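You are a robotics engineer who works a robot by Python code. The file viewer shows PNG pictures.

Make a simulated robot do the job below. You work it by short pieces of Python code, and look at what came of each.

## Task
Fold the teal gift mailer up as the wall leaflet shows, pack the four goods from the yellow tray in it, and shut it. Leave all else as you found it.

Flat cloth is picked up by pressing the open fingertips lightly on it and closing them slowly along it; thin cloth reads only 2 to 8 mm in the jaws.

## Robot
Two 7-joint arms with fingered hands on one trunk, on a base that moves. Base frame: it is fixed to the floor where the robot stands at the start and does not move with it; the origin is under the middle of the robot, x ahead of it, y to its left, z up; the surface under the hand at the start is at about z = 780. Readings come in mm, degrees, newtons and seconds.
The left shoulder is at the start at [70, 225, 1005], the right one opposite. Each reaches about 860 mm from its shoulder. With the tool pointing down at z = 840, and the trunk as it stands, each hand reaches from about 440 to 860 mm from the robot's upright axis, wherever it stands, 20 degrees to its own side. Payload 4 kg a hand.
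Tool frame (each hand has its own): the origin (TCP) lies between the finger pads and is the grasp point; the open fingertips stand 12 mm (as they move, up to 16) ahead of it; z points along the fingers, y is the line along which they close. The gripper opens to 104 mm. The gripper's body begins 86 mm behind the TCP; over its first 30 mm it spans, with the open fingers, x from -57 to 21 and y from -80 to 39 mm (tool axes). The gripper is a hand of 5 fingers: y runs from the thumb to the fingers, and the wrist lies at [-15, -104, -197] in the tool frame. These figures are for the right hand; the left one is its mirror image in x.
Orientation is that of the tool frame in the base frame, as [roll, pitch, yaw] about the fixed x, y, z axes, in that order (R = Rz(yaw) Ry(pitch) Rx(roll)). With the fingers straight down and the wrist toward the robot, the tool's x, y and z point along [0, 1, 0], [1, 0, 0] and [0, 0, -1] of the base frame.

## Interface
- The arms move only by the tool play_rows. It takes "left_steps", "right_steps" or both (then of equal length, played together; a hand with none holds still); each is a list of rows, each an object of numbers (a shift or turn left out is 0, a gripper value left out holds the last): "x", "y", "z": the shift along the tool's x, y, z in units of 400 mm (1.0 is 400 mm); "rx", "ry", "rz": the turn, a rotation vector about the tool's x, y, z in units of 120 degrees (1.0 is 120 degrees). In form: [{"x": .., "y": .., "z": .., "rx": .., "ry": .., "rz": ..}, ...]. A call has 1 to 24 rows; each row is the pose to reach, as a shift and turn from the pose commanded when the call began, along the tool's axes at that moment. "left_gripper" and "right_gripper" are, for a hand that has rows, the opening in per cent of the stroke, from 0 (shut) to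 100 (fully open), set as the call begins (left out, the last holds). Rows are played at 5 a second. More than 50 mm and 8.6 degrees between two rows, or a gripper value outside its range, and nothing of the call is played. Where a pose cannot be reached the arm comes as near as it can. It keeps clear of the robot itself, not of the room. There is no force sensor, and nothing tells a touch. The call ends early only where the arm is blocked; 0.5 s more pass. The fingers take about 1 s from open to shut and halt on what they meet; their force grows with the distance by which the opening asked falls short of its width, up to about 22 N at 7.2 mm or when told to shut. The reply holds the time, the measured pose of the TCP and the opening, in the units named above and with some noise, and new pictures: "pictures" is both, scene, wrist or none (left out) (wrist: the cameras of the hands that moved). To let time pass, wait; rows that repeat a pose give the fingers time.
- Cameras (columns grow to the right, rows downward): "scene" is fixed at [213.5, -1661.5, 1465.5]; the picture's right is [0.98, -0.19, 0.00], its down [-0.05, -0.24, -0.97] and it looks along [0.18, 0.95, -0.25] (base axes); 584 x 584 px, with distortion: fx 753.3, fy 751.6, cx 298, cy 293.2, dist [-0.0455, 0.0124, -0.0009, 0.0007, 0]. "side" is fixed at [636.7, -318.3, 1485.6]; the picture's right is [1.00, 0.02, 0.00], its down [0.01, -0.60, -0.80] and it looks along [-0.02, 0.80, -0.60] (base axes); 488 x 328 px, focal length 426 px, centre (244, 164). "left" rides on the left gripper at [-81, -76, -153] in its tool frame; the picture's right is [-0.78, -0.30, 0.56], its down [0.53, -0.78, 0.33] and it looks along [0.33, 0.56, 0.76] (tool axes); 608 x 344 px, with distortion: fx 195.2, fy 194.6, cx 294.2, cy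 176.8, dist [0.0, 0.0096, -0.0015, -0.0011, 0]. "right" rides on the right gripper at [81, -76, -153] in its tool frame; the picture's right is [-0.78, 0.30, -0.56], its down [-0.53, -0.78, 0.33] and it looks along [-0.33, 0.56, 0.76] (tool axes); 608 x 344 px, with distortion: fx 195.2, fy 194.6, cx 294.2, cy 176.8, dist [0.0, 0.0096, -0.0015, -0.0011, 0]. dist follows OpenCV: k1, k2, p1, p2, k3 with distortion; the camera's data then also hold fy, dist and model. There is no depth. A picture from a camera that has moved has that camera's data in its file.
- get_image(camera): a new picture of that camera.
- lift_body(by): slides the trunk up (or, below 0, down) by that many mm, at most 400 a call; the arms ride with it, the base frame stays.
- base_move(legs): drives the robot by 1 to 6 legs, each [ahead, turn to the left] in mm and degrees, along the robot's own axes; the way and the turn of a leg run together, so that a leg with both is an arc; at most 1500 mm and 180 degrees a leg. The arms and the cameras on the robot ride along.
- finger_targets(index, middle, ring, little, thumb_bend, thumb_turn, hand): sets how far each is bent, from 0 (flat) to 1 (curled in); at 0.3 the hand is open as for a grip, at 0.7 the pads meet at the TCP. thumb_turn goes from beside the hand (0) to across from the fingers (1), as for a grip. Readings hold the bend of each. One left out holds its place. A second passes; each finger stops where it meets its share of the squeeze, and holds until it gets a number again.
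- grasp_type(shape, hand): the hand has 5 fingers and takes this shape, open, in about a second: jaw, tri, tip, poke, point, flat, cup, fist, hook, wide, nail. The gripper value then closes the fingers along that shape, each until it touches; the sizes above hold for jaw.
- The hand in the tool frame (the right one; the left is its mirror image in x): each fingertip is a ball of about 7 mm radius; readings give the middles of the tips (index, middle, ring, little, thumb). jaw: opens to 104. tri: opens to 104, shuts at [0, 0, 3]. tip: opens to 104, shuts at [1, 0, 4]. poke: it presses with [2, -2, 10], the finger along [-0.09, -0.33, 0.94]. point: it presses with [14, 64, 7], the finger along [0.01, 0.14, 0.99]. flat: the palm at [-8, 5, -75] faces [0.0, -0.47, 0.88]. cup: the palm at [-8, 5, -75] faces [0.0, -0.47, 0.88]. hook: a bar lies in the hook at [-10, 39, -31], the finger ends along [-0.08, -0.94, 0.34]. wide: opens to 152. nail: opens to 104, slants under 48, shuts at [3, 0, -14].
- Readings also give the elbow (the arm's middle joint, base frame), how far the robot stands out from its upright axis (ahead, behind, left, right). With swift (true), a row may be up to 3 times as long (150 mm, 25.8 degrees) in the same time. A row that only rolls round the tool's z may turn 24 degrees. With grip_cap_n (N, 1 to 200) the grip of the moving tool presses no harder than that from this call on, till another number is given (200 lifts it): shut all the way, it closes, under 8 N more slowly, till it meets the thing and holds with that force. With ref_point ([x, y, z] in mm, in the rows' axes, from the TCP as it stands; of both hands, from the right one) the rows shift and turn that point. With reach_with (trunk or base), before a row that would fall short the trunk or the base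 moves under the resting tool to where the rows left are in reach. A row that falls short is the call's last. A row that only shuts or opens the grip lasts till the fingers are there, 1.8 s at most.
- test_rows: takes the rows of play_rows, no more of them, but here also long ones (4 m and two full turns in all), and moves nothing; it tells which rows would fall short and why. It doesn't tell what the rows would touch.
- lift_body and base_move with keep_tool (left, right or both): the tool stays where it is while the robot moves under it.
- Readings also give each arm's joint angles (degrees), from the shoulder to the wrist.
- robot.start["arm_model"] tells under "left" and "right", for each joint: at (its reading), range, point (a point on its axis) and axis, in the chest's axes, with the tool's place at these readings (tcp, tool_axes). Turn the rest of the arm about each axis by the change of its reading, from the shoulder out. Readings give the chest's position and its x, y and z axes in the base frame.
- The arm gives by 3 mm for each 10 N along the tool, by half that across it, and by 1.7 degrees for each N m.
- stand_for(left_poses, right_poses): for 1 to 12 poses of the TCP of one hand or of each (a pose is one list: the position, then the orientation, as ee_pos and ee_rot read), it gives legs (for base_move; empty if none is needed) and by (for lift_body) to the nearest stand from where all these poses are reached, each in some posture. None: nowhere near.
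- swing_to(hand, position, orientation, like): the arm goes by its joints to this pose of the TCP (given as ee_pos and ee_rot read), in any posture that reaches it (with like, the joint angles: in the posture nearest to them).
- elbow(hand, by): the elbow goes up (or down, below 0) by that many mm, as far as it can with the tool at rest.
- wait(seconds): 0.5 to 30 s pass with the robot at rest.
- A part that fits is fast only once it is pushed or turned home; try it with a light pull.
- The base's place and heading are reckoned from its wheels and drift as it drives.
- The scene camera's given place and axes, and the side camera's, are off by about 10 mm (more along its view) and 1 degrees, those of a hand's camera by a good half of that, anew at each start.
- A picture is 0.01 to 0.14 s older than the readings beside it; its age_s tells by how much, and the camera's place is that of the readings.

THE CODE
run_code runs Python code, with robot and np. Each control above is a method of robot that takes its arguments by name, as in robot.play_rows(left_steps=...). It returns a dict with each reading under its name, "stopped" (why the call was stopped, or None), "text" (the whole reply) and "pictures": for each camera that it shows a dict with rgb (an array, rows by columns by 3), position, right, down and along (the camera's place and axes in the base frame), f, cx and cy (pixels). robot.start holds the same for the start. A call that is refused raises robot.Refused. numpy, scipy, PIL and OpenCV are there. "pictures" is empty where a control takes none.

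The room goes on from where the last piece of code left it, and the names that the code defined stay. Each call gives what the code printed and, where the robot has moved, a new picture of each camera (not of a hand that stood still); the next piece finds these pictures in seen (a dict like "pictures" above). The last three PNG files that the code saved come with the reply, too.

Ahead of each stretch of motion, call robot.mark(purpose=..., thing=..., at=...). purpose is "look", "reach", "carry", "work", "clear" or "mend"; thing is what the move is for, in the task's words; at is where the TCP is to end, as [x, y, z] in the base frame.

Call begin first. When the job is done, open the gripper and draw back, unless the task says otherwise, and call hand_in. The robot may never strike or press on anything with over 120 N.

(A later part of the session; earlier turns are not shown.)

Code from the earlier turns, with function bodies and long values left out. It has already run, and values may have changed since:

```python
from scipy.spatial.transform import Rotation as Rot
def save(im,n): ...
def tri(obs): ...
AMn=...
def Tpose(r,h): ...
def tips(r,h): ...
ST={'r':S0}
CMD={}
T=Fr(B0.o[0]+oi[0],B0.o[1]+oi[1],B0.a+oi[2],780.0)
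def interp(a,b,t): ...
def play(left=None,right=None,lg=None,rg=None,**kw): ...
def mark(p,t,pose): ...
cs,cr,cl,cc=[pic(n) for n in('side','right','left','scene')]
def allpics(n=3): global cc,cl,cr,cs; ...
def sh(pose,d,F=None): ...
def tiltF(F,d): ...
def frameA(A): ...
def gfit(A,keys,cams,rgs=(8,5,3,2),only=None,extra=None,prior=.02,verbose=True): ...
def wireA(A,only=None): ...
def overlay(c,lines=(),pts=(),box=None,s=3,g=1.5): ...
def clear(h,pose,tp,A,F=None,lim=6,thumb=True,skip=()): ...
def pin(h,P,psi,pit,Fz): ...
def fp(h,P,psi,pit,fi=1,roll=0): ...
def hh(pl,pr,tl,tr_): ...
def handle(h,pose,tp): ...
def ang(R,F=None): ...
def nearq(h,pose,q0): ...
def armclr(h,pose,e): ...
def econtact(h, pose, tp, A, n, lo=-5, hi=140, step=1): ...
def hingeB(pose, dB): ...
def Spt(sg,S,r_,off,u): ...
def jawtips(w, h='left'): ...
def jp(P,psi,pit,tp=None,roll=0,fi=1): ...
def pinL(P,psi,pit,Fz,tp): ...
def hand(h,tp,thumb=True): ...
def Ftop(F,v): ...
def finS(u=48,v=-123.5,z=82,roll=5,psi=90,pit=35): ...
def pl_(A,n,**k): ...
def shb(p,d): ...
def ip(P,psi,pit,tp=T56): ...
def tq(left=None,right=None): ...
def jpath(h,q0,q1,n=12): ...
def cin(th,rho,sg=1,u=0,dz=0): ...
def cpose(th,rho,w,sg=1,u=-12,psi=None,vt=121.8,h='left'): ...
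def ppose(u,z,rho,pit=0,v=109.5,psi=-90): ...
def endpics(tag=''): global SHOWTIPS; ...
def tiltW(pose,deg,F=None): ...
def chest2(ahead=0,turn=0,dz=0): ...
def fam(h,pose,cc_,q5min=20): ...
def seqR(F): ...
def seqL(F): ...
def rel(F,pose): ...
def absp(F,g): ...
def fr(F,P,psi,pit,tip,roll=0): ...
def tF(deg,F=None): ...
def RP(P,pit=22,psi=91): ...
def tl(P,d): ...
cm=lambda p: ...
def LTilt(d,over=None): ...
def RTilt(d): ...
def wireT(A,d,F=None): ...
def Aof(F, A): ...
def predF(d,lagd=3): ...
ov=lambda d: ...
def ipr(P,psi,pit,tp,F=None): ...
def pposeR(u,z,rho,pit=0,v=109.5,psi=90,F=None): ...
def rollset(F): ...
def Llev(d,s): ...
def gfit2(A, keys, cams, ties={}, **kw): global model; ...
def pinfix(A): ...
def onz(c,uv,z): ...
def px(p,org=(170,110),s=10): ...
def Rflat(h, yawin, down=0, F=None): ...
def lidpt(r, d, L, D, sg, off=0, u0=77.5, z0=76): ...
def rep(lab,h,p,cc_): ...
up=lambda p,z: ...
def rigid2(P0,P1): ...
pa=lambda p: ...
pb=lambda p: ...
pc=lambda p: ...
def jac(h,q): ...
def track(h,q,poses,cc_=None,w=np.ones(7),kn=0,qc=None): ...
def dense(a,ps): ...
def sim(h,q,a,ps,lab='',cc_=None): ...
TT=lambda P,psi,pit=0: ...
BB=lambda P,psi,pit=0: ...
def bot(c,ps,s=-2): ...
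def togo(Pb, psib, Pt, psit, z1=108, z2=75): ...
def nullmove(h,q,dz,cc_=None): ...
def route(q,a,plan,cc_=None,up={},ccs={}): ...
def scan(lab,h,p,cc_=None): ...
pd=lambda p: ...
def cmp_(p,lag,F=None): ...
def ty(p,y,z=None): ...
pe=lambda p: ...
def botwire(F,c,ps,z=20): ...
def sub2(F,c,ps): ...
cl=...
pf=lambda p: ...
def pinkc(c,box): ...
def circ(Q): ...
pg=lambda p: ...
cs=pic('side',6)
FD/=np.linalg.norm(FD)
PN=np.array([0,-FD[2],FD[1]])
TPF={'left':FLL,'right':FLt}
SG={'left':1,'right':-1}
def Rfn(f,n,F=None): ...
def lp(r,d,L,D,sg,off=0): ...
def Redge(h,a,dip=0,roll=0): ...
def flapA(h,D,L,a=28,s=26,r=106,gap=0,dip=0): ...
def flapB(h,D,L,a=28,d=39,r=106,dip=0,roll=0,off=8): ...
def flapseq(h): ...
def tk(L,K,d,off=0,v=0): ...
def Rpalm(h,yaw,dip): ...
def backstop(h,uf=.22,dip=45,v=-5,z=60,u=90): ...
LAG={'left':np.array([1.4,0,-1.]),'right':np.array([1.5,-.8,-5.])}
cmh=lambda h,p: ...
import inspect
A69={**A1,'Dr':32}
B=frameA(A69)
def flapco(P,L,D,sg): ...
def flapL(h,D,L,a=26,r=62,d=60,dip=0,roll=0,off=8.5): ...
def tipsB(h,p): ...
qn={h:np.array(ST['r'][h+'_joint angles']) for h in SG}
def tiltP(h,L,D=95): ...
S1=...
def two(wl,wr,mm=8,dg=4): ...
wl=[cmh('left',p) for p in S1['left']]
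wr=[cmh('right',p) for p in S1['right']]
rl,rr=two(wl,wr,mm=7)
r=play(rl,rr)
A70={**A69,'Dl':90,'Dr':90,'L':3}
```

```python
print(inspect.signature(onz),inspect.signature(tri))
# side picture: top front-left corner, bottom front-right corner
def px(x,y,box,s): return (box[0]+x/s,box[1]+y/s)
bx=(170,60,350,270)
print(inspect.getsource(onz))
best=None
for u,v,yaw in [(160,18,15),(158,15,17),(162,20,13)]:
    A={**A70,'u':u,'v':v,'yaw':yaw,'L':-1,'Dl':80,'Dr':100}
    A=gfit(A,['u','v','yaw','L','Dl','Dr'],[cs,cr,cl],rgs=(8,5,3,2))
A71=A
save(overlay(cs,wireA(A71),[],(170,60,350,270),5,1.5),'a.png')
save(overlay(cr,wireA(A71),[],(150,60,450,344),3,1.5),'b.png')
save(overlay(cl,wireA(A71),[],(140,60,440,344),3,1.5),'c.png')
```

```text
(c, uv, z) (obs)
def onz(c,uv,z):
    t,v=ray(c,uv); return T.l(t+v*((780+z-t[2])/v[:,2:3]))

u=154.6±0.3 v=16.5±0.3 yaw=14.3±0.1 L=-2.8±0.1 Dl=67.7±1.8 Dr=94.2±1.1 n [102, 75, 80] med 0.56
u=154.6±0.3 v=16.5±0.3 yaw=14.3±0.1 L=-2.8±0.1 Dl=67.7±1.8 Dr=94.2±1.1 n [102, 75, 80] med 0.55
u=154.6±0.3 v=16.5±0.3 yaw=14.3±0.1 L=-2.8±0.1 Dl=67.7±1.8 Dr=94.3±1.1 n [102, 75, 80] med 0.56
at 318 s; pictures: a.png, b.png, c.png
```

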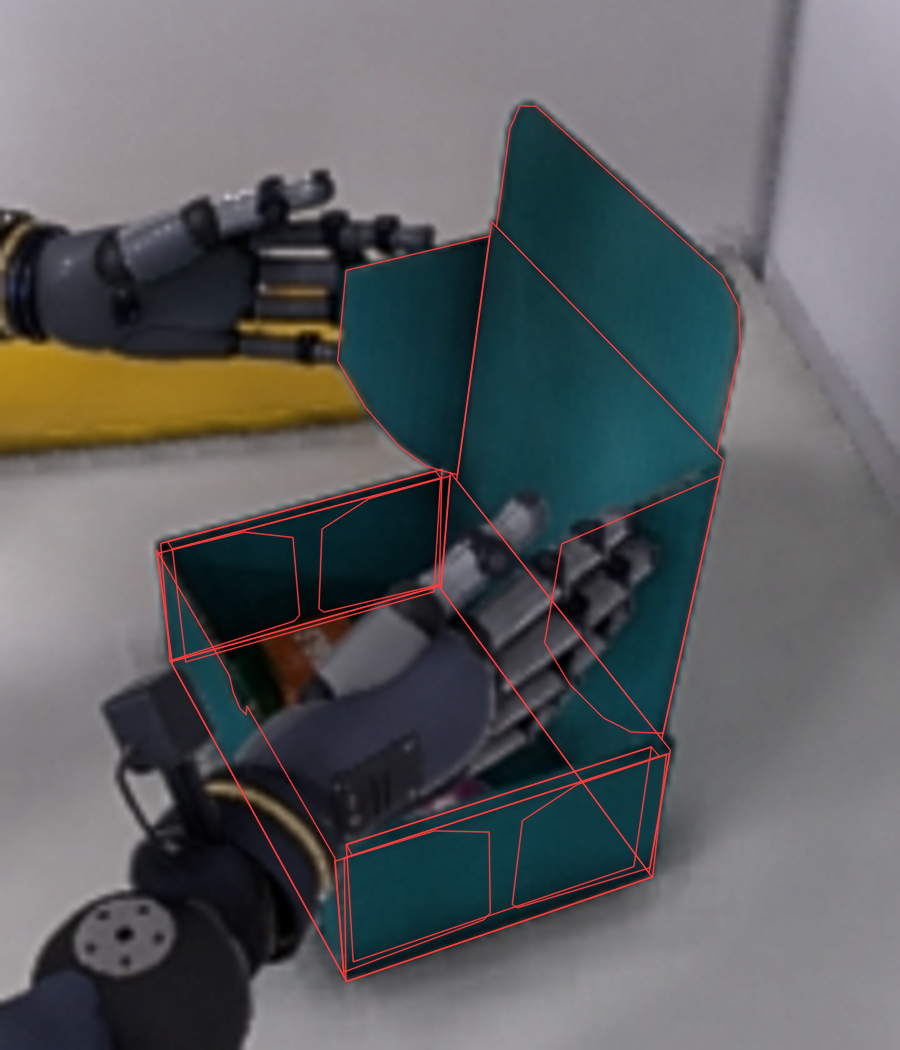

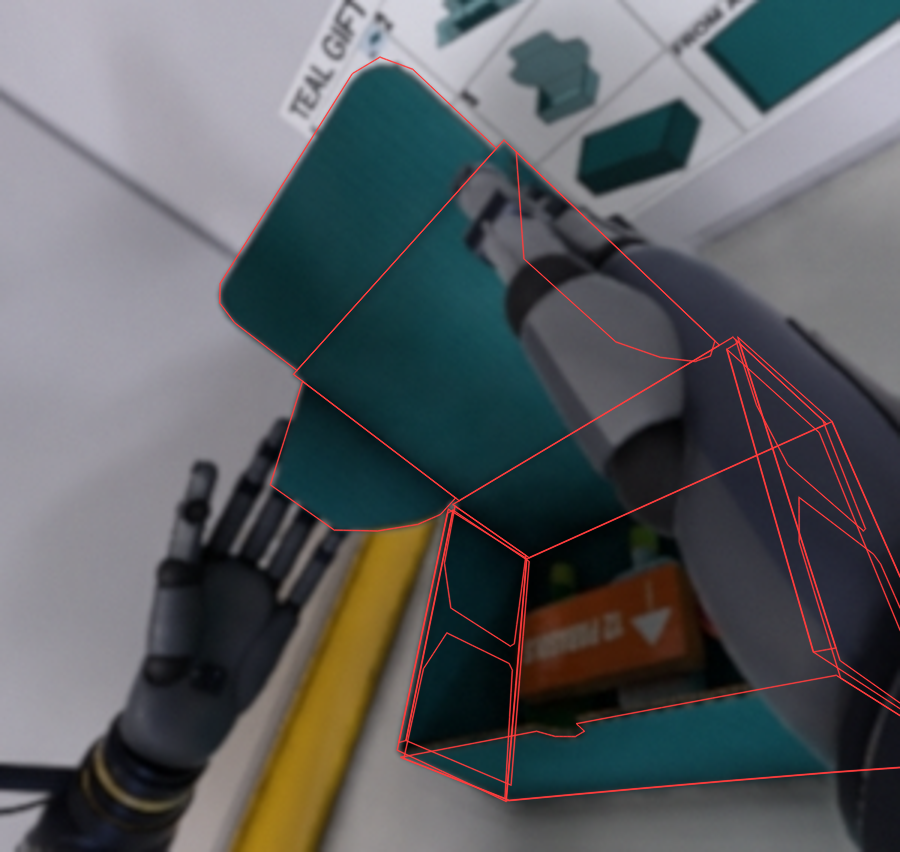

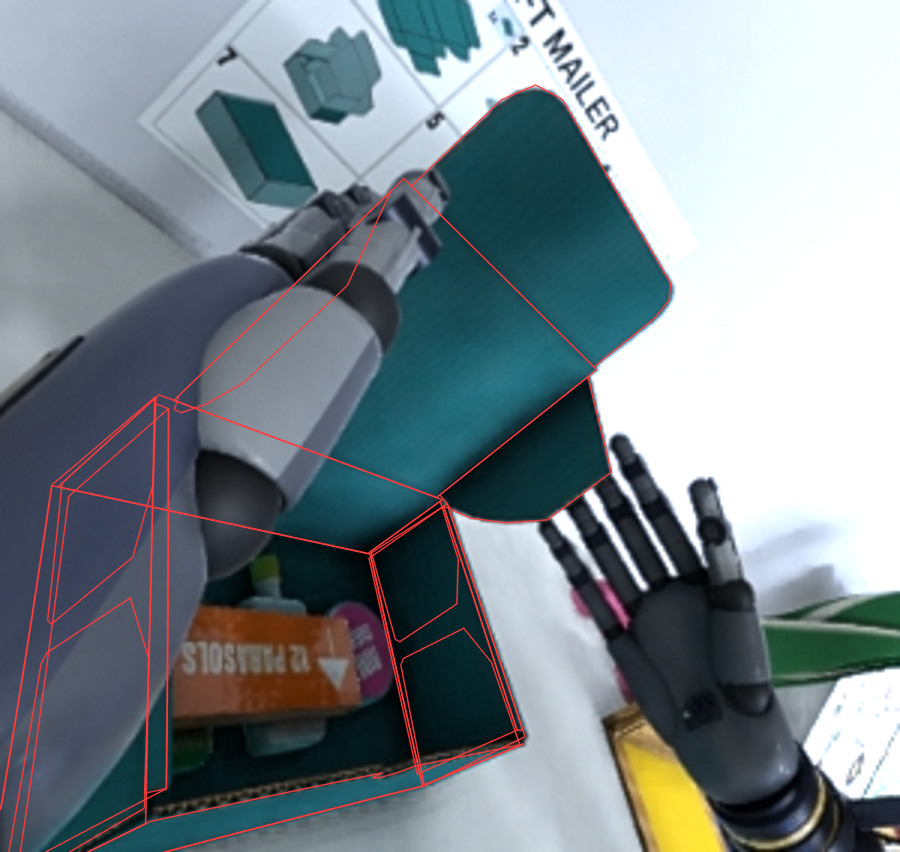

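```python
B=frameA(A71)
for h,D in(('left',68),('right',94)):
    P=B.l(tips(ST['r'],h)); print(h,P.round().tolist()); print(flapco(P,-5.7,D,SG[h]).round(1))
    print(clear(h,Tpose(ST['r'],h),TPF[h],A71,lim=8))
    p=Tpose(ST['r'],h); print('meas-cmd',(B.R.T@(p[0]-CMD[h][0])).round(1),np.degrees(B.R.T@Rot.from_matrix(p[1]@CMD[h][1].T).as_rotvec()).round(1))
P,R_,N=hand('left',TPF['left']); p=Tpose(ST['r'],'left'); Q=B.l(P@p[1].T+p[0])
for n,q,rr_,f in zip(N,Q,R_,flapco(Q,-5.7,68,1)): print(n,q.round(),rr_,f.round())
```

```text
left [[65.0, 121.0, 207.0], [76.0, 116.0, 186.0], [68.0, 118.0, 164.0], [46.0, 128.0, 139.0], [21.0, 141.0, 233.0]]
[[129.2  31.8   6.3]
 [109.   17.5   6.6]
 [ 86.9  23.9   6.6]
 [ 60.   45.6   8.3]
 [150.8  82.3   7.2]]
['Dl:m8 -2']
meas-cmd [-0.1  0.4  0.1] [0.2 0.1 0.3]
right [[42.0, -110.0, 207.0], [54.0, -107.0, 184.0], [46.0, -108.0, 162.0], [21.0, -112.0, 140.0], [-4.0, -122.0, 232.0]]
[[127.1  49.   10.1]
 [105.1  35.3   6.7]
 [ 82.8  41.4   7.5]
 [ 58.   63.4  13.9]
 [147.1  96.8  25.5]]
['Dr:m8 -3']
meas-cmd [ 2.4 -2.  -5.1] [ 0.2  0.5 -0.2]
i0 [-13. 166. 200.] 11.0 [114. 120.  20.]
i1 [ -2. 162. 201.] 10.5 [116. 109.  20.]
i2 [  8. 158. 202.] 10.0 [119.  98.  20.]
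i3 [ 18. 153. 203.] 9.5 [121.  86.  19.]
i4 [ 28. 147. 204.] 9.0 [123.  75.  17.]
i5 [ 38. 141. 205.] 8.5 [125.  64.  15.]
i6 [ 47. 135. 206.] 8.0 [127.  54.  13.]
i7 [ 56. 127. 207.] 7.5 [129.  43.   9.]
i8 [ 64. 120. 208.] 7.0 [130.  32.   5.]
m0 [ -9. 165. 180.] 11.0 [ 95. 114.  21.]
m1 [  3. 161. 181.] 10.5 [ 97. 102.  21.]
m2 [ 15. 156. 181.] 10.0 [99. 89. 21.]
m3 [ 26. 151. 182.] 9.5 [101.  77.  21.]
m4 [ 37. 145. 183.] 9.0 [102.  65.  19.]
m5 [ 47. 138. 184.] 8.5 [104.  53.  17.]
m6 [ 57. 131. 184.] 8.0 [106.  41.  14.]
m7 [ 67. 123. 185.] 7.5 [107.  29.  10.]
m8 [ 76. 115. 186.] 7.0 [109.  18.   5.]
r0 [-11. 165. 161.] 11.0 [ 76. 114.  21.]
r1 [  0. 161. 161.] 10.5 [ 77. 103.  21.]
r2 [ 11. 156. 162.] 10.0 [79. 91. 21.]
r3 [ 21. 151. 162.] 9.5 [80. 80. 20.]
r4 [ 31. 145. 162.] 9.0 [81. 68. 18.]
r5 [ 41. 139. 163.] 8.5 [83. 57. 16.]
r6 [ 50. 133. 163.] 8.0 [84. 46. 13.]
r7 [ 59. 126. 163.] 7.5 [85. 35. 10.]
r8 [ 68. 118. 164.] 7.0 [86. 24.  7.]
l0 [-18. 168. 143.] 11.0 [ 58. 120.  22.]
l1 [ -8. 166. 143.] 10.5 [ 58. 110.  23.]
l2 [  1. 162. 142.] 10.0 [ 59. 100.  24.]
l3 [ 10. 158. 142.] 9.5 [59. 91. 23.]
l4 [ 19. 154. 141.] 9.0 [59. 81. 22.]
l5 [ 27. 148. 141.] 8.5 [59. 72. 20.]
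l6 [ 34. 142. 140.] 8.0 [60. 62. 17.]
l7 [ 41. 135. 140.] 7.5 [60. 53. 13.]
l8 [ 48. 128. 139.] 7.0 [60. 44.  9.]
palm [-22. 179. 198.] 15.0 [112. 133.  28.]
palm [-21. 178. 181.] 15.0 [ 95. 130.  29.]
palm [-20. 178. 164.] 15.0 [ 78. 127.  29.]
palm [-19. 177. 146.] 15.0 [ 60. 125.  30.]
palm [-39. 193. 194.] 16.25 [106. 153.  35.]
palm [-38. 192. 179.] 16.25 [ 91. 151.  36.]
palm [-37. 192. 164.] 16.25 [ 76. 148.  36.]
palm [-36. 191. 148.] 16.25 [ 60. 146.  36.]
palm [-55. 207. 191.] 17.5 [101. 174.  42.]
palm [-55. 207. 177.] 17.5 [ 88. 172.  42.]
palm [-54. 206. 164.] 17.5 [ 74. 169.  43.]
palm [-53. 206. 149.] 17.5 [ 60. 167.  43.]
palm [-72. 221. 187.] 18.75 [ 96. 194.  49.]
palm [-71. 221. 175.] 18.75 [ 84. 192.  49.]
palm [-71. 220. 164.] 18.75 [ 73. 190.  50.]
palm [-70. 220. 151.] 18.75 [ 60. 188.  50.]
palm [-89. 235. 184.] 20.0 [ 91. 215.  56.]
palm [-88. 235. 174.] 20.0 [ 81. 213.  56.]
palm [-88. 234. 163.] 20.0 [ 71. 211.  56.]
palm [-87. 234. 153.] 20.0 [ 60. 210.  57.]
t0 [-61. 187. 197.] 12.0 [107. 172.  21.]
t1 [-50. 181. 202.] 14.0 [113. 160.  20.]
t2 [-38. 174. 208.] 16.0 [120. 147.  17.]
t3 [-30. 169. 212.] 14.0 [124. 138.  15.]
t4 [-22. 163. 216.] 11.0 [129. 129.  13.]
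t5 [-17. 158. 218.] 9.5 [132. 122.  10.]
t6 [-11. 155. 220.] 9.0 [135. 116.   9.]
t7 [ -4. 150. 223.] 8.5 [138. 108.   7.]
t8 [  2. 146. 226.] 8.0 [142. 101.   5.]
t9 [ 11. 143. 230.] 7.0 [147.  92.   6.]
t10 [ 21. 141. 234.] 7.0 [151.  82.   7.]
wrist [-145.  278.  164.] 40.0 [ 65. 280.  75.]
cuff [-116.  256.  166.] 34.0 [ 70. 246.  65.]
cam [-120.  239.  262.] 18.0 [166. 252.  45.]
cam [-131.  254.  268.] 22.0 [171. 268.  54.]
at 318 s; pictures: none, as the robot has not moved
```

```python
qn={h:np.array(ST['r'][h+'_joint angles']) for h in SG}
for h in SG:
    p=Tpose(ST['r'],h); LAG[h]=p[0]-CMD[h][0]
L0=-5.7
def leftP(D,L,a,roll,dip=-4,r=60,d=45.5,off=7): return flapL('left',D,L,a=a,r=r,d=d,dip=dip,roll=roll,off=off)
def rightP(D,L,a=20.5,roll=0,dip=-4,r=105,d=35.3,off=6.7): return flapB('right',D,L,a=a,d=d,r=r,dip=dip,roll=roll,off=off)
for nm,p,h in(('l',leftP(68,L0,31.5,0,off=8.3),'left'),('r',rightP(94,L0),'right')):
    pm=Tpose(ST['r'],h); print(nm,(B.R.T@(p[0]-pm[0])).round(1),np.degrees(B.R.T@Rot.from_matrix(p[1]@pm[1].T).as_rotvec()).round(1))
for roll in(-10,-12,-14,-16):
    p=leftP(95,L0+3,20,roll); print(roll,flapco(tipsB('left',p),L0+3,95,1).round(1).tolist())
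Wl=[leftP(82,L0+1,25,-7),leftP(95,L0+3,20,-14)]; Wr=[rightP(94,L0+1),rightP(94,L0+3)]
for h,W in(('left',Wl),('right',Wr)):
    q=sim(h,qn[h],CMD[h],W,h); prev=W[-1]
    for L in(10,20,30,40):
        p=leftP(95,L,20+.05*L,-15,dip=-4+.2*L) if h=='left' else rightP(94,L,a=20.5+.15*L,roll=.12*L,dip=-4+.08*L)
        q=sim(h,q,prev,[p],f'L{L}'); prev=p
        print('    ',clear(h,p,TPF[h],{**A71,'L':L+2.9,'Dl':95,'Dr':94},lim=8),flapco(tipsB(h,p),L,95,SG[h])[:4].round().tolist())
```

```text
l [-2.   0.7  0.2] [-0.2 -0.1 -0.4]
r [ 0.7 -1.6 -1.7] [-0.2 -0.5  0.1]
-10 [[128.8, 26.5, 12.0], [106.9, 15.3, 4.3], [84.8, 23.6, 3.4], [60.0, 45.5, 7.0], [152.3, 71.1, 32.9]]
-12 [[128.3, 25.5, 14.1], [106.5, 14.7, 5.6], [84.6, 23.3, 4.1], [60.0, 45.5, 7.0], [151.8, 69.6, 35.9]]
-14 [[127.8, 24.4, 16.1], [106.0, 14.0, 6.9], [84.3, 22.9, 4.8], [60.0, 45.5, 7.0], [151.2, 68.2, 38.9]]
-16 [[127.2, 23.4, 18.1], [105.6, 13.3, 8.2], [84.1, 22.6, 5.5], [60.0, 45.5, 7.0], [150.5, 66.7, 41.8]]
left       q [ -6   5  -8 104  99 -33  12] mg 28(j2) |q6|min 33 err 0.0 elb [-380.  136.  136.] vmax 185 zmin 136 clr [173 165]
L10        q [ -8   6  -8 105  98 -33  14] mg 29(j2) |q6|min 33 err 0.0 elb [-392.  139.  138.] vmax 139 zmin 137 clr [215 218]
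     ['L:m8 -1', 'Dl:r8 -4'] [[120.0, 8.0, 15.0], [96.0, 3.0, 6.0], [78.0, 17.0, 4.0], [60.0, 46.0, 7.0]]
L20        q [ -9   8  -9 106  96 -32  17] mg 31(j2) |q6|min 32 err 0.0 elb [-399.  145.  139.] vmax 145 zmin 139 clr [212 219]
     ['L:m8 -2', 'Dl:r8 -5'] [[111.0, -4.0, 13.0], [87.0, -3.0, 4.0], [72.0, 14.0, 3.0], [60.0, 45.0, 7.0]]
L30        q [-10   9 -10 106  95 -32  19] mg 32(j2) |q6|min 32 err 0.0 elb [-403.  149.  140.] vmax 149 zmin 140 clr [209 218]
     ['L:m8 1', 'Dl:r8 -5'] [[100.0, -13.0, 11.0], [76.0, -8.0, 3.0], [65.0, 13.0, 3.0], [60.0, 46.0, 7.0]]
L40        q [-10  10 -10 105  93 -32  21] mg 33(j2) |q6|min 32 err 0.0 elb [-406.  154.  141.] vmax 154 zmin 141 clr [207 217]
     ['L:m7 2', 'Tl:l8 7', 'Dl:r8 -6'] [[88.0, -21.0, 9.0], [65.0, -10.0, 2.0], [58.0, 13.0, 2.0], [60.0, 46.0, 7.0]]
right      q [-15  20 -11 113 107 -17  -1] mg 31(j4) |q6|min 16 err 0.0 elb [-236. -432.  159.] vmax -432 zmin 159
L10        q [-19  19 -10 115 108 -19  -4] mg 29(j4) |q6|min 18 err 0.0 elb [-257. -438.  164.] vmax -434 zmin 161
     ['Dr:m8 -1'] [[129.0, 43.0, 11.0], [105.0, 35.0, 7.0], [85.0, 47.0, 11.0], [65.0, 72.0, 20.0]]
L20        q [-22  19  -8 115 109 -22  -7] mg 29(j4) |q6|min 21 err 0.0 elb [-271. -442.  168.] vmax -440 zmin 166
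     ['Dr:m8 -1'] [[130.0, 38.0, 10.0], [105.0, 35.0, 7.0], [87.0, 50.0, 12.0], [72.0, 78.0, 22.0]]
L30        q [-24  19  -7 115 110 -25 -11] mg 29(j4) |q6|min 24 err 0.0 elb [-283. -444.  172.] vmax -443 zmin 170
     ['Dr:m8 -1'] [[131.0, 34.0, 9.0], [105.0, 35.0, 7.0], [90.0, 53.0, 13.0], [80.0, 82.0, 25.0]]
L40        q [-26  18  -6 113 111 -28 -14] mg 30(j4) |q6|min 27 err 0.0 elb [-291. -444.  174.] vmax -444 zmin 173
     ['Sr:l8 7', 'Tr:l8 7', 'Dr:m8 -1'] [[130.0, 29.0, 9.0], [105.0, 35.0, 7.0], [94.0, 55.0, 14.0], [89.0, 85.0, 27.0]]
at 318 s; pictures: none, as the robot has not moved
```

```python
for a,dip,roll,D in[(26,-10,-2,69),(22,-18,-3,71),(20,-24,-3,73),(20,-24,-3,76)]:
    p=leftP(D,L0,a,roll,dip=dip,off=7.5); print(a,dip,roll,D,flapco(tipsB('left',p),L0,D,1).round(1).tolist())
p=flapB('left',94,L0+3,a=20,d=34,r=115,dip=-24,roll=-3,off=6.7); print(flapco(tipsB('left',p),L0+3,94,1).round(1).tolist())
Wl=[leftP(69,L0,25,-2,dip=-9,off=7.8),leftP(73,L0,20,-3,dip=-24,off=7.5),p]
q=sim('left',qn['left'],CMD['left'],Wl,'left'); prev=p
for L in(10,20,30,40,48):
    t=min(1,(L+3)/43)
    p=flapB('left',94,L,a=20+.15*L,d=34,r=115-4*t,dip=-24+24*t,roll=-3+9*t,off=6.7)
    q=sim('left',q,prev,[p],f'L{L}'); prev=p
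    print('    ',clear('left',p,TPF['left'],{**A71,'L':L+2.9,'Dl':94,'Dr':94},lim=8),flapco(tipsB('left',p),L,94,1)[:4].round().tolist())
```

```text
26 -10 -2 69 [[131.4, 41.1, 8.3], [111.7, 24.4, 8.4], [88.4, 28.2, 8.1], [60.0, 45.5, 7.5], [146.9, 93.4, 8.6]]
22 -18 -3 71 [[131.3, 51.1, 10.6], [114.0, 31.9, 10.5], [90.5, 32.3, 9.4], [60.0, 45.5, 7.5], [139.3, 105.1, 10.0]]
20 -24 -3 73 [[130.3, 58.6, 11.2], [115.1, 37.7, 10.9], [91.7, 35.6, 9.6], [60.0, 45.5, 7.5], [132.6, 113.1, 10.9]]
20 -24 -3 76 [[130.3, 58.4, 11.9], [115.1, 37.5, 10.5], [91.7, 35.5, 9.1], [60.0, 45.5, 7.5], [132.6, 112.8, 14.5]]
[[131.1, 52.6, 14.4], [115.0, 34.0, 6.7], [91.5, 33.8, 4.8], [60.4, 45.4, 6.5], [136.2, 103.4, 33.7]]
left       q [ -6  -7   3  88 119 -55 -34] mg 16(j2) |q6|min 43 err 0.0 elb [-353.   75.  137.] vmax 179 zmin 135 clr [178 165]
L10        q [-12  -3   0  98 113 -49 -25] mg 17(j2) |q6|min 49 err 0.0 elb [-395.   86.  139.] vmax 86 zmin 137 clr [248 223]
     ['Dl:m8 -1'] [[136.0, 46.0, 13.0], [114.0, 34.0, 7.0], [91.0, 41.0, 7.0], [66.0, 62.0, 12.0]]
L20        q [-16   2  -2 104 107 -45 -18] mg 22(j2) |q6|min 45 err 0.0 elb [-423.  102.  142.] vmax 102 zmin 140 clr [231 219]
     ['Dl:m8 -1'] [[137.0, 40.0, 11.0], [113.0, 34.0, 7.0], [93.0, 46.0, 9.0], [74.0, 72.0, 17.0]]
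L30        q [-18   6  -4 108 101 -41 -10] mg 26(j2) |q6|min 41 err 0.0 elb [-444.  122.  147.] vmax 122 zmin 144 clr [215 215]
     ['Dl:m8 -1'] [[138.0, 34.0, 9.0], [112.0, 34.0, 7.0], [96.0, 51.0, 12.0], [84.0, 80.0, 22.0]]
L40        q [-20  11  -6 112  94 -39  -2] mg 31(j2) |q6|min 39 err 0.0 elb [-459.  143.  153.] vmax 143 zmin 149 clr [200 211]
     ['Dl:m8 -1'] [[136.0, 28.0, 8.0], [111.0, 34.0, 7.0], [100.0, 54.0, 14.0], [96.0, 84.0, 26.0]]
L48        q [-20  10  -5 109  98 -42  -7] mg 33(j2) |q6|min 40 err 0.0 elb [-463.  141.  154.] vmax 142 zmin 154 clr [200 207]
     ['efl:l8 7', 'Sl:l8 3', 'Tl:l8 4', 'Dl:m8 -1'] [[135.0, 24.0, 8.0], [111.0, 34.0, 7.0], [103.0, 55.0, 14.0], [103.0, 85.0, 27.0]]
at 318 s; pictures: none, as the robot has not moved
```

```python
Wl=[leftP(69,L0,26,-2,dip=-8,off=7.8,d=45),leftP(72,L0,23,-3,dip=-19,off=7.5,d=45)]
print(flapco(tipsB('left',Wl[1]),L0,72,1).round(1).tolist())
Wl+=[flapB('left',83,L0+1,a=23,d=32.5,r=114,dip=-19,roll=-2,off=6.7),flapB('left',95,L0+3,a=23,d=32.5,r=114,dip=-19,roll=-1,off=6.7)]
for p,D,L in zip(Wl[2:],(83,95),(L0+1,L0+3)): print(flapco(tipsB('left',p),L,D,1).round(1).tolist())
sim('left',qn['left'],CMD['left'],Wl,'left')
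pr=Tpose(ST['r'],'right'); base=rightP(94,L0); dR=pr[0]-base[0]
Wr=[sh(rightP(94,L),dR) for L in(L0,L0,L0+1,L0+3)]
wl=[cmh('left',p) for p in Wl]; wr=[cmh('right',p) for p in Wr]
print((wr[0][0]-CMD['right'][0]).round(1))
wr[0]=wr[1]=CMD['right']; wr[2]=(wr[2][0],CMD['right'][1]); wr[3]=(wr[3][0],CMD['right'][1])
rl,rr=two(wl,wr,mm=9,dg=4); print(len(rl))
mark('work','dust flaps of the mailer',wl[-1])
r=play(rl,rr)
for h in SG: print(h,B.l(tips(r,h)).round(1).tolist(),r[h+'_bend'],r[h+'_joint angles'])
allpics()
A72=gfit({**A71,'Dl':92,'Dr':92,'L':0},['u','v','yaw','L','Dl','Dr'],[cs,cr,cl],rgs=(8,5,3,2))
def views(A,bs=(170,60,350,270),br=(150,60,450,344),bl=(140,60,440,344)):
    save(overlay(cs,wireA(A),[],bs,5,1.5),'a.png'); save(overlay(cr,wireA(A),[],br,3,1.5),'b.png'); save(overlay(cl,wireA(A),[],bl,3,1.5),'c.png')
views(A72)
```

```text
[[131.2, 51.7, 10.8], [114.3, 32.2, 10.0], [90.7, 32.3, 8.9], [60.0, 45.0, 7.5], [138.3, 105.8, 12.1]]
[[131.2, 51.3, 10.8], [114.0, 32.5, 6.7], [90.4, 33.1, 6.0], [59.9, 46.2, 7.3], [139.2, 104.1, 22.0]]
[[131.8, 49.6, 14.2], [114.0, 32.5, 6.7], [90.5, 33.9, 6.5], [60.4, 47.3, 11.0], [141.5, 98.8, 35.7]]
left       q [ -6  -3   0  93 114 -51 -26] mg 20(j2) |q6|min 43 err 0.0 elb [-365.   97.  136.] vmax 181 zmin 135 clr [176 164]
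[-0.4 -2.   0. ]
9
left [[32.7, 109.8, 208.1], [53.4, 110.1, 191.0], [51.0, 109.9, 166.9], [33.7, 110.7, 138.1], [-14.7, 130.1, 221.1]] [0.01, 0.0, 0.0, 0.0, 0.7, 0.0] [-5.9, 5.7, -8.2, 93.2, 126.7, -43.0, -32.2]
right [[35.9, -110.6, 205.0], [46.0, -108.1, 183.2], [39.3, -108.6, 160.1], [14.6, -114.1, 136.3], [-10.6, -122.7, 229.8]] [0.0, 0.0, 0.0, 0.01, 0.7, 0.0] [-15.4, 20.8, -12.3, 114.2, 105.7, -14.9, 0.7]
u=150.2±0.3 v=9.4±0.2 yaw=16.5±0.1 L=-0.2±0.1 Dl=84.3±2.6 Dr=97.5±0.7 n [102, 66, 78] med 0.39
at 321 s; pictures: scene, right, left, side, a.png, b.png, c.png
```

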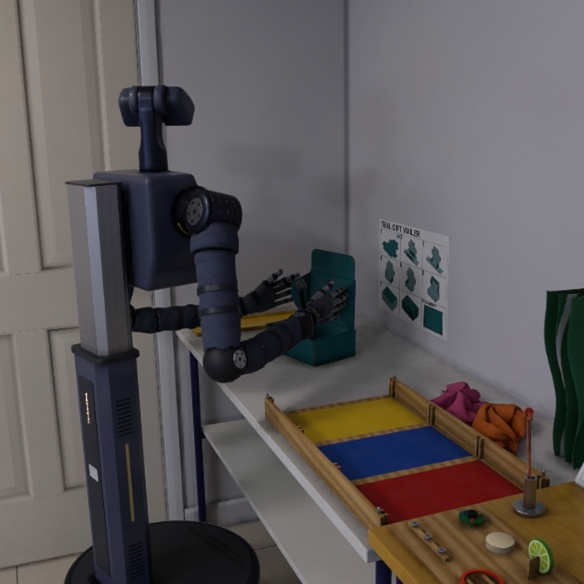

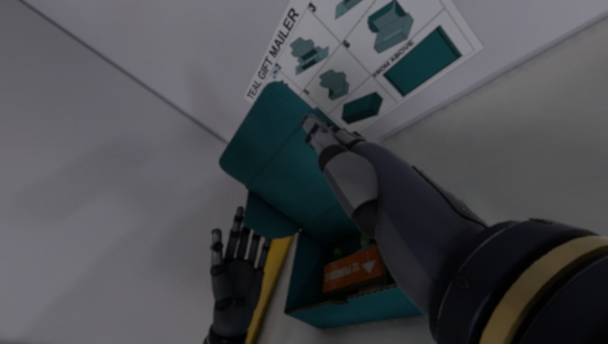

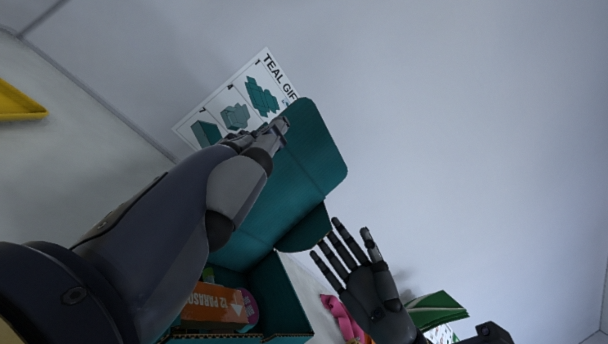

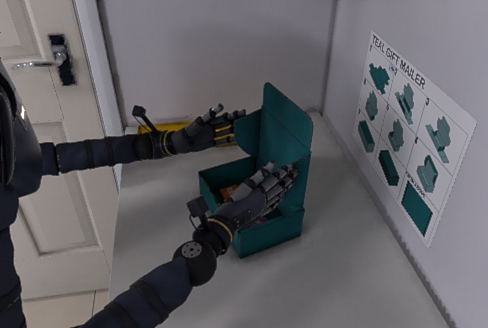

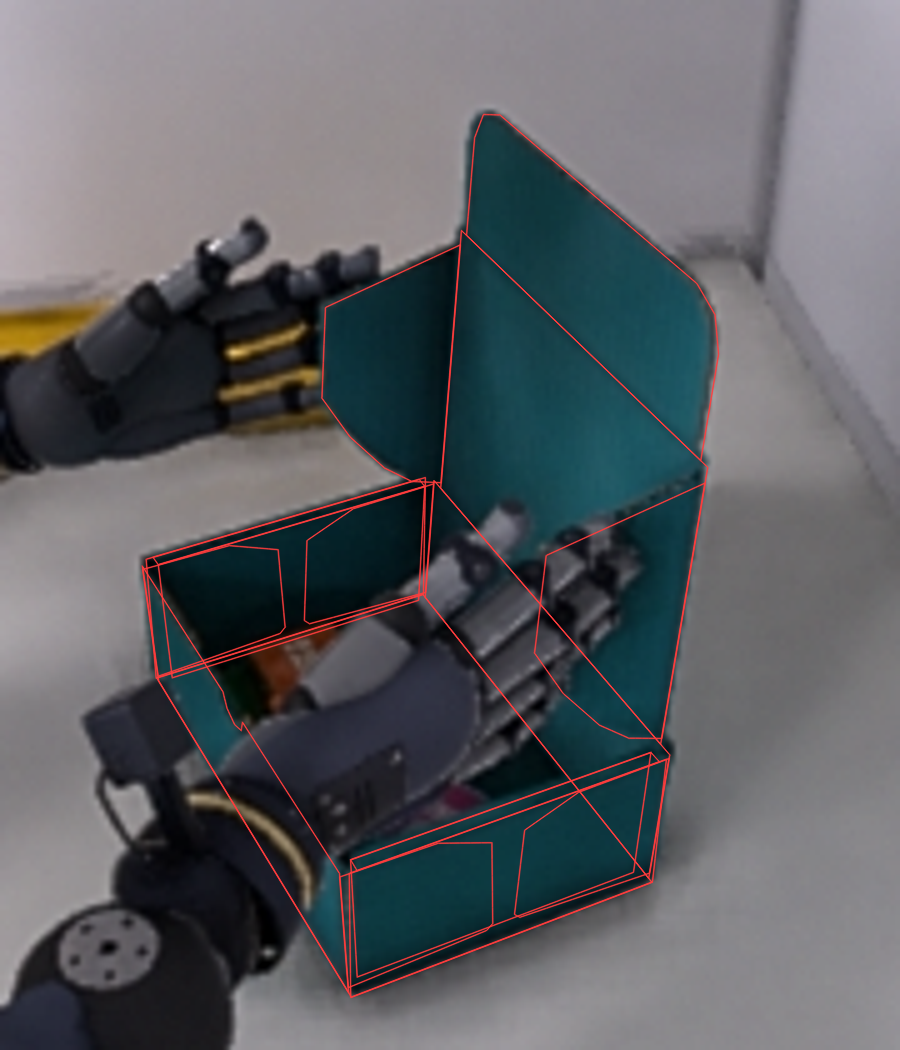

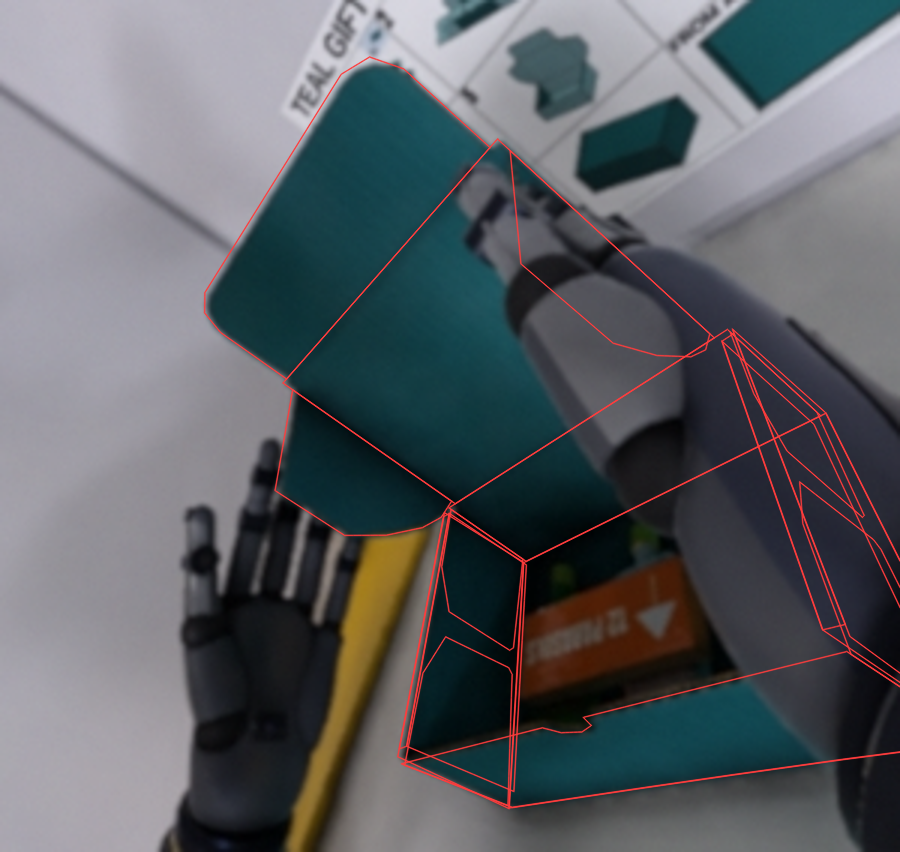

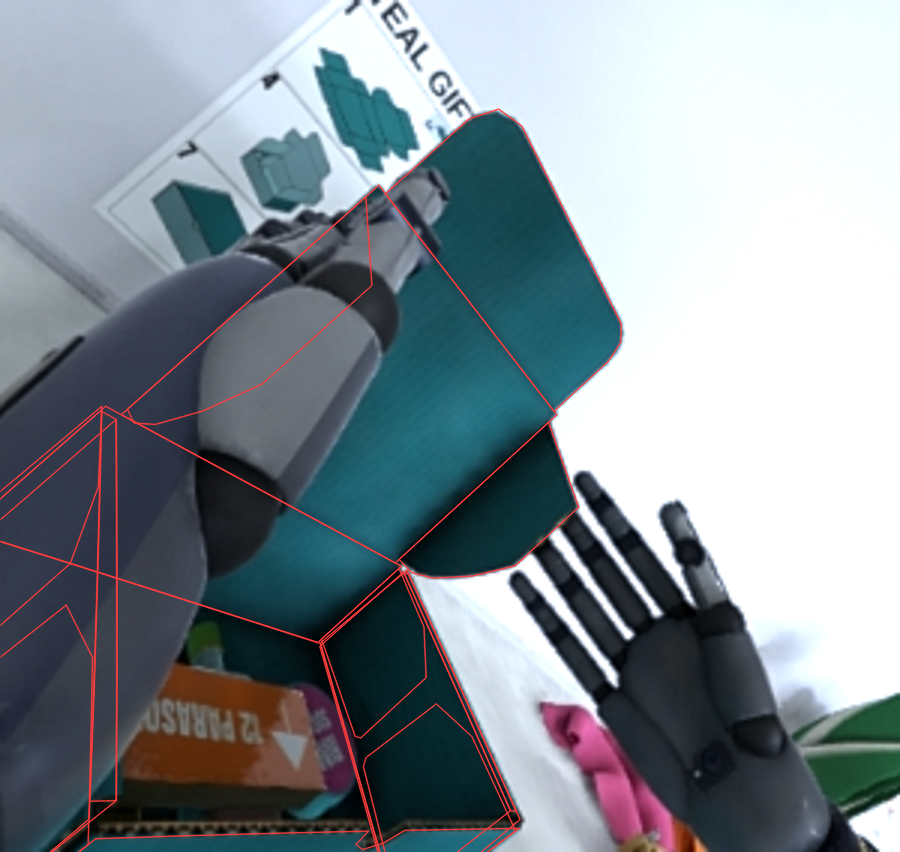

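```python
B=frameA(A72); L0=A72['L']-2.9
def Rdec(h,R):
    f=B.R.T@R@FD; n=B.R.T@R@PN; sg=SG[h]; a=np.degrees(np.arctan2(-sg*f[1],f[0])); dip=np.degrees(np.arcsin(-f[2]))
    best=min(np.arange(-40,40,.1),key=lambda ro:np.linalg.norm(Redge(h,a,dip,ro)[0]-R)); return round(a,1),round(dip,1),round(best,1)
for h,D in(('left',84),('right',97.5)):
    P=B.l(tips(ST['r'],h)); print(h,P.round().tolist()); print(flapco(P,L0,D,SG[h]).round(1))
    p=Tpose(ST['r'],h); print(Rdec(h,p[1]),'meas-cmd',(B.R.T@(p[0]-CMD[h][0])).round(1),np.degrees(B.R.T@Rot.from_matrix(p[1]@CMD[h][1].T).as_rotvec()).round(1), T.l(np.array(ST['r'][h+'_elbow'])).round())
for c in (cs,cr,cl): gfit(A72,['Dl','Dr'],[c],rgs=(3,2,2))
save(overlay(cs,[],[],(220,95,285,170),12,1.8),'a.png'); save(overlay(cr,[],[],(215,170,320,270),8,2.2),'b.png')
```

```text
left [[43.0, 114.0, 208.0], [64.0, 113.0, 191.0], [62.0, 113.0, 167.0], [44.0, 115.0, 138.0], [-3.0, 136.0, 221.0]]
[[130.3  43.9   6.4]
 [114.3  22.4   8.1]
 [ 90.1  23.5   7.9]
 [ 60.4  39.3   7.8]
 [140.7  93.2  23.5]]
(np.float64(24.8), np.float64(-19.2), np.float64(-0.7)) meas-cmd [ 1.3  0.5 -0.4] [ 0.2 -0.3  0.6] [-377.  140.  137.]
right [[38.0, -106.0, 205.0], [48.0, -104.0, 183.0], [41.0, -105.0, 160.0], [16.0, -109.0, 136.0], [-9.0, -117.0, 230.0]]
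[[126.9  47.5   9.6]
 [105.6  36.5   6.1]
 [ 82.3  41.9   7. ]
 [ 57.2  64.7  14.6]
 [149.1  93.9  26.1]]
(np.float64(18.2), np.float64(-3.6), np.float64(-0.3)) meas-cmd [ 2.6 -1.5 -5.8] [ 0.1  0.5 -0.1] [-233. -436.  158.]
Dl=81.9±2.1 Dr=97.5±25.0 n [103] med 0.54
Dl=85.4±1.1 Dr=97.5±25.0 n [65] med 1.06
Dl=84.3±25.0 Dr=97.5±0.5 n [76] med 0.25
at 321 s; pictures: a.png, b.png
```

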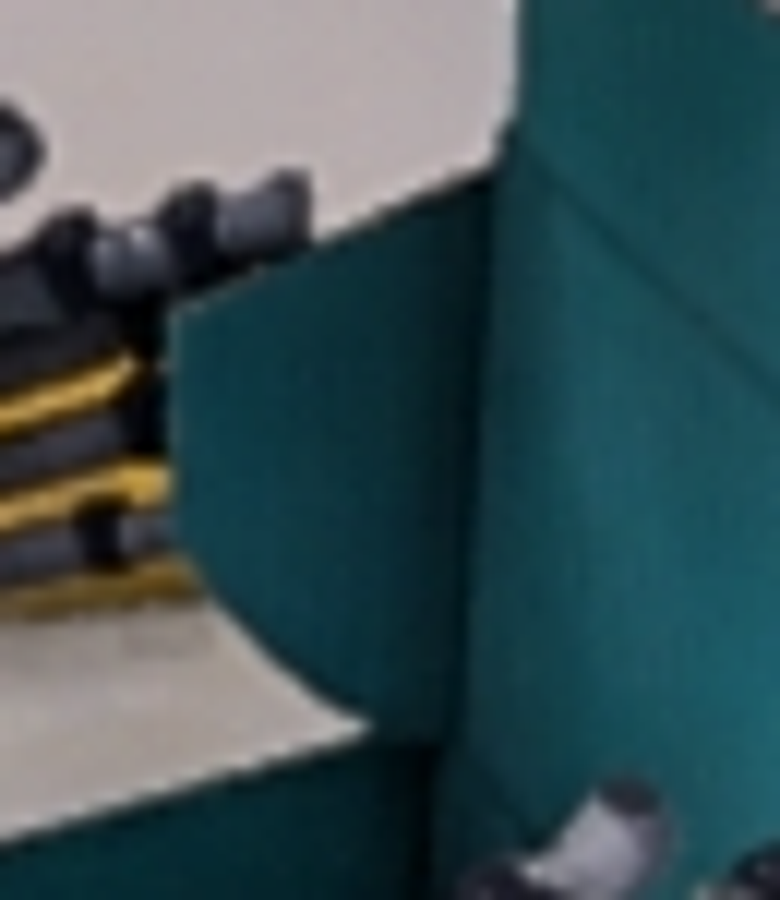

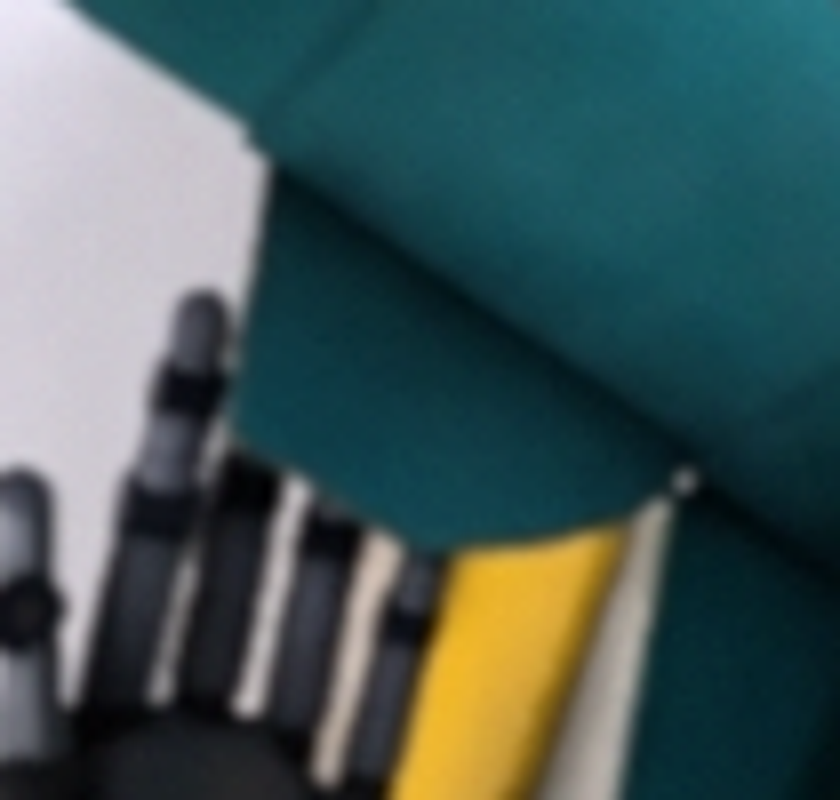

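```python
for h in SG:
    d=np.array(ST['r'][h+'_fingertips'])-TPF[h]; print(h,'along f',(d@FD).round(1),'palm n',(d@PN).round(1),'x',d[:,0].round(1))
    p=Tpose(ST['r'],h); print(flapco(tipsB(h,p),L0,84 if h=='left' else 97.5,SG[h]).round(1).tolist())
```

```text
left along f [-1.7 -0.3 -0.5 -1.5  0. ] palm n [ 4.9 -2.1 -2.2  0.9  0.2] x [ 1.2  0.1  0.7 -0.3  0.6]
[[132.1, 41.2, 10.6], [114.5, 22.9, 6.0], [90.9, 24.0, 5.7], [60.7, 37.6, 8.2], [141.3, 93.4, 23.8]]
right along f [ 0.8 -1.1  0.7 -1.9  0.9] palm n [-1.2 -1.1 -0.1  0.8 -0.6] x [-0.1  0.9 -0.2  0.5 -1. ]
[[126.9, 48.7, 8.9], [104.9, 35.9, 4.7], [82.4, 42.5, 7.2], [56.9, 62.6, 14.5], [150.0, 95.1, 26.0]]
at 321 s; pictures: none, as the robot has not moved
```

```python
from scipy.optimize import brentq
qn={h:np.array(ST['r'][h+'_joint angles']) for h in SG}
print(AMn['left']['rng'].tolist())
for h in SG:
    p=Tpose(ST['r'],h); LAG[h]=p[0]-CMD[h][0]
def leftQ(D,L,a,dip,lead=1.0):
    g=lambda ro: (lambda o:o[2,2]-o[3,2]-lead)(flapco(tipsB('left',leftP(D,L,a,ro,dip=dip,r=60.7,d=37.6,off=5.8)),L,D,1))
    ro=brentq(g,-40,10); return leftP(D,L,a,ro,dip=dip,r=60.7,d=37.6,off=5.8),ro
q=qn['left']; prev=CMD['left']
for L,a,dip in[(0,18,-19),(10,18,-17),(20,18,-14),(30,18,-11),(40,18,-8)]:
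    p,ro=leftQ(95,L,a,dip); q=sim('left',q,prev,[p],f'L{L} ro{ro:.0f}'); prev=p
    print('    ',clear('left',p,TPF['left'],{**A72,'L':L+2.9,'Dl':95,'Dr':94},lim=10),flapco(tipsB('left',p),L,95,1)[:4].round().tolist())
q=qn['right']; prev=CMD['right']
for L in(0,10,20,30,40):
    p=rightP(97.5,L,a=18.2+.2*L,roll=.15*L,dip=-3.6+.08*L,r=104.9,d=35.9,off=4.7); q=sim('right',q,prev,[p],f'L{L}'); prev=p
    print('    ',clear('right',p,TPF['right'],{**A72,'L':L+2.9,'Dl':95,'Dr':97.5},lim=10),flapco(tipsB('right',p),L,97.5,-1)[:4].round().tolist())
```

```text
[[-66.0, 170.0], [-23.0, 147.0], [-147.0, 147.0], [2.0, 144.0], [-164.0, 164.0], [-115.0, 115.0], [-172.0, 172.0]]
L0 ro-13   q [ -8   0  -7  93 131 -41 -30] mg 23(j2) |q6|min 41 err 0.0 elb [-379.  105.  135.] vmax 135 zmin 135 clr [229 217]
     ['Dl:l8 -2'] [[130.0, 31.0, 22.0], [112.0, 16.0, 11.0], [89.0, 20.0, 7.0], [61.0, 38.0, 6.0]]
L10 ro-16  q [-10   1  -8  95 131 -40 -28] mg 23(j2) |q6|min 40 err 0.0 elb [-390.  107.  136.] vmax 107 zmin 136 clr [253 243]
     ['L:m8 5', 'Dl:l8 -2'] [[127.0, 15.0, 22.0], [106.0, 5.0, 11.0], [85.0, 14.0, 7.0], [61.0, 38.0, 6.0]]
L20 ro-18  q [-11   2  -9  96 131 -38 -24] mg 25(j2) |q6|min 38 err 0.0 elb [-401.  112.  137.] vmax 112 zmin 137 clr [249 244]
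     ['L:r8 3', 'Dl:l8 -2'] [[119.0, 0.0, 23.0], [97.0, -5.0, 11.0], [78.0, 9.0, 7.0], [61.0, 38.0, 6.0]]
L30 ro-20  q [-12   4 -10  98 131 -35 -20] mg 26(j2) |q6|min 35 err 0.0 elb [-409.  118.  139.] vmax 118 zmin 138 clr [245 245]
     ['L:r8 1', 'Dl:l8 -2'] [[109.0, -12.0, 22.0], [86.0, -12.0, 11.0], [71.0, 6.0, 7.0], [61.0, 38.0, 6.0]]
L40 ro-22  q [-13   5 -11  98 131 -32 -17] mg 28(j2) |q6|min 32 err 0.0 elb [-415.  124.  140.] vmax 124 zmin 139 clr [242 246]
     ['L:r8 0', 'Tl:l6 10', 'Dl:l8 -2'] [[96.0, -22.0, 22.0], [74.0, -16.0, 11.0], [64.0, 4.0, 7.0], [61.0, 38.0, 6.0]]
L0         q [-17  20 -11 114 106 -16  -1] mg 30(j4) |q6|min 16 err 0.0 elb [-241. -436.  161.] vmax -436 zmin 161
     ['Dr:m8 -3'] [[128.0, 48.0, 9.0], [105.0, 36.0, 5.0], [83.0, 44.0, 8.0], [58.0, 65.0, 15.0]]
L10        q [-20  21 -10 116 107 -19  -3] mg 28(j4) |q6|min 17 err 0.0 elb [-255. -445.  166.] vmax -441 zmin 163
     ['Dr:m8 -3'] [[129.0, 43.0, 8.0], [105.0, 36.0, 5.0], [85.0, 47.0, 9.0], [65.0, 72.0, 18.0]]
L20        q [-22  21  -8 116 109 -22  -7] mg 28(j4) |q6|min 21 err 0.0 elb [-268. -450.  170.] vmax -447 zmin 168
     ['Dr:m8 -3'] [[130.0, 39.0, 7.0], [105.0, 36.0, 5.0], [87.0, 50.0, 10.0], [72.0, 78.0, 22.0]]
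L30        q [-24  20  -7 115 110 -26 -10] mg 29(j4) |q6|min 24 err 0.0 elb [-278. -453.  174.] vmax -451 zmin 172
     ['Dr:m8 -3'] [[131.0, 34.0, 6.0], [105.0, 36.0, 5.0], [90.0, 53.0, 11.0], [81.0, 82.0, 24.0]]
L40        q [-26  20  -5 113 112 -30 -14] mg 30(j4) |q6|min 28 err 0.0 elb [-285. -454.  177.] vmax -453 zmin 175
     ['efr:l8 10', 'Sr:l8 5', 'Tr:l8 5', 'Ir:l8 9', 'Dr:m8 -3'] [[130.0, 30.0, 5.0], [105.0, 36.0, 5.0], [93.0, 55.0, 13.0], [89.0, 85.0, 27.0]]
at 321 s; pictures: none, as the robot has not moved
```

```python
def rightQ(L): return rightP(97.5,L,a=18.2+.22*max(L,0),roll=.17*max(L,0),dip=-3.6+.08*max(L,0),r=104.9,d=35.9,off=4.7)
def lQ(L,D=95): return leftQ(D,L,18,-19+.275*max(L,0))[0]
wl=[cmh('left',lQ(4))]; wr=[cmh('right',rightQ(4))]
rl,rr=two(wl,wr,mm=6,dg=3.5); print(len(rl))
mark('work','dust flaps of the mailer',wl[-1])
r=play(rl,rr)
allpics()
A73=gfit({**A72,'Dl':94,'Dr':97,'L':7},['u','v','yaw','L','Dl','Dr'],[cs,cr,cl],rgs=(8,5,3,2))
def status(A):
    global B
    F=frameA(A); L=A['L']-(90-A['B'])
    for h,k in(('left','Dl'),('right','Dr')):
        p=Tpose(ST['r'],h); d=np.array(ST['r'][h+'_fingertips'])-TPF[h]
        print(h,flapco(F.l(TPF[h]@p[1].T+p[0]),L,A[k],SG[h])[:4].round(1).tolist(),'defl',(d@PN).round(1)[:4],ST['r'][h+'_joint angles'],'lag',(F.R.T@(p[0]-CMD[h][0])).round(1))
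status(A73); views(A73)
```

```text
4
u=147.7±0.3 v=6.5±0.3 yaw=16.6±0.1 L=3.4±0.1 Dl=93.6±1.0 Dr=98.8±0.8 n [95, 56, 70] med 0.55
left [[128.6, 29.0, 22.8], [109.9, 14.5, 12.4], [87.3, 19.6, 7.8], [59.5, 37.7, 6.4]] defl [ 7.1 -0.3  1.8  0.3] [-9.1, 0.3, -7.4, 94.4, 130.4, -40.4, -28.9] lag [ 1.1 -0.3  0.2]
right [[125.3, 52.0, 9.9], [102.4, 40.7, 6.0], [80.5, 48.8, 9.4], [56.5, 70.3, 18.0]] defl [-1.2 -1.1 -0.1  0.8] [-18.0, 21.2, -11.1, 115.5, 106.0, -16.4, -0.7] lag [ 1.5 -1.4 -5.5]
at 322 s; pictures: scene, right, left, side, a.png, b.png, c.png
```

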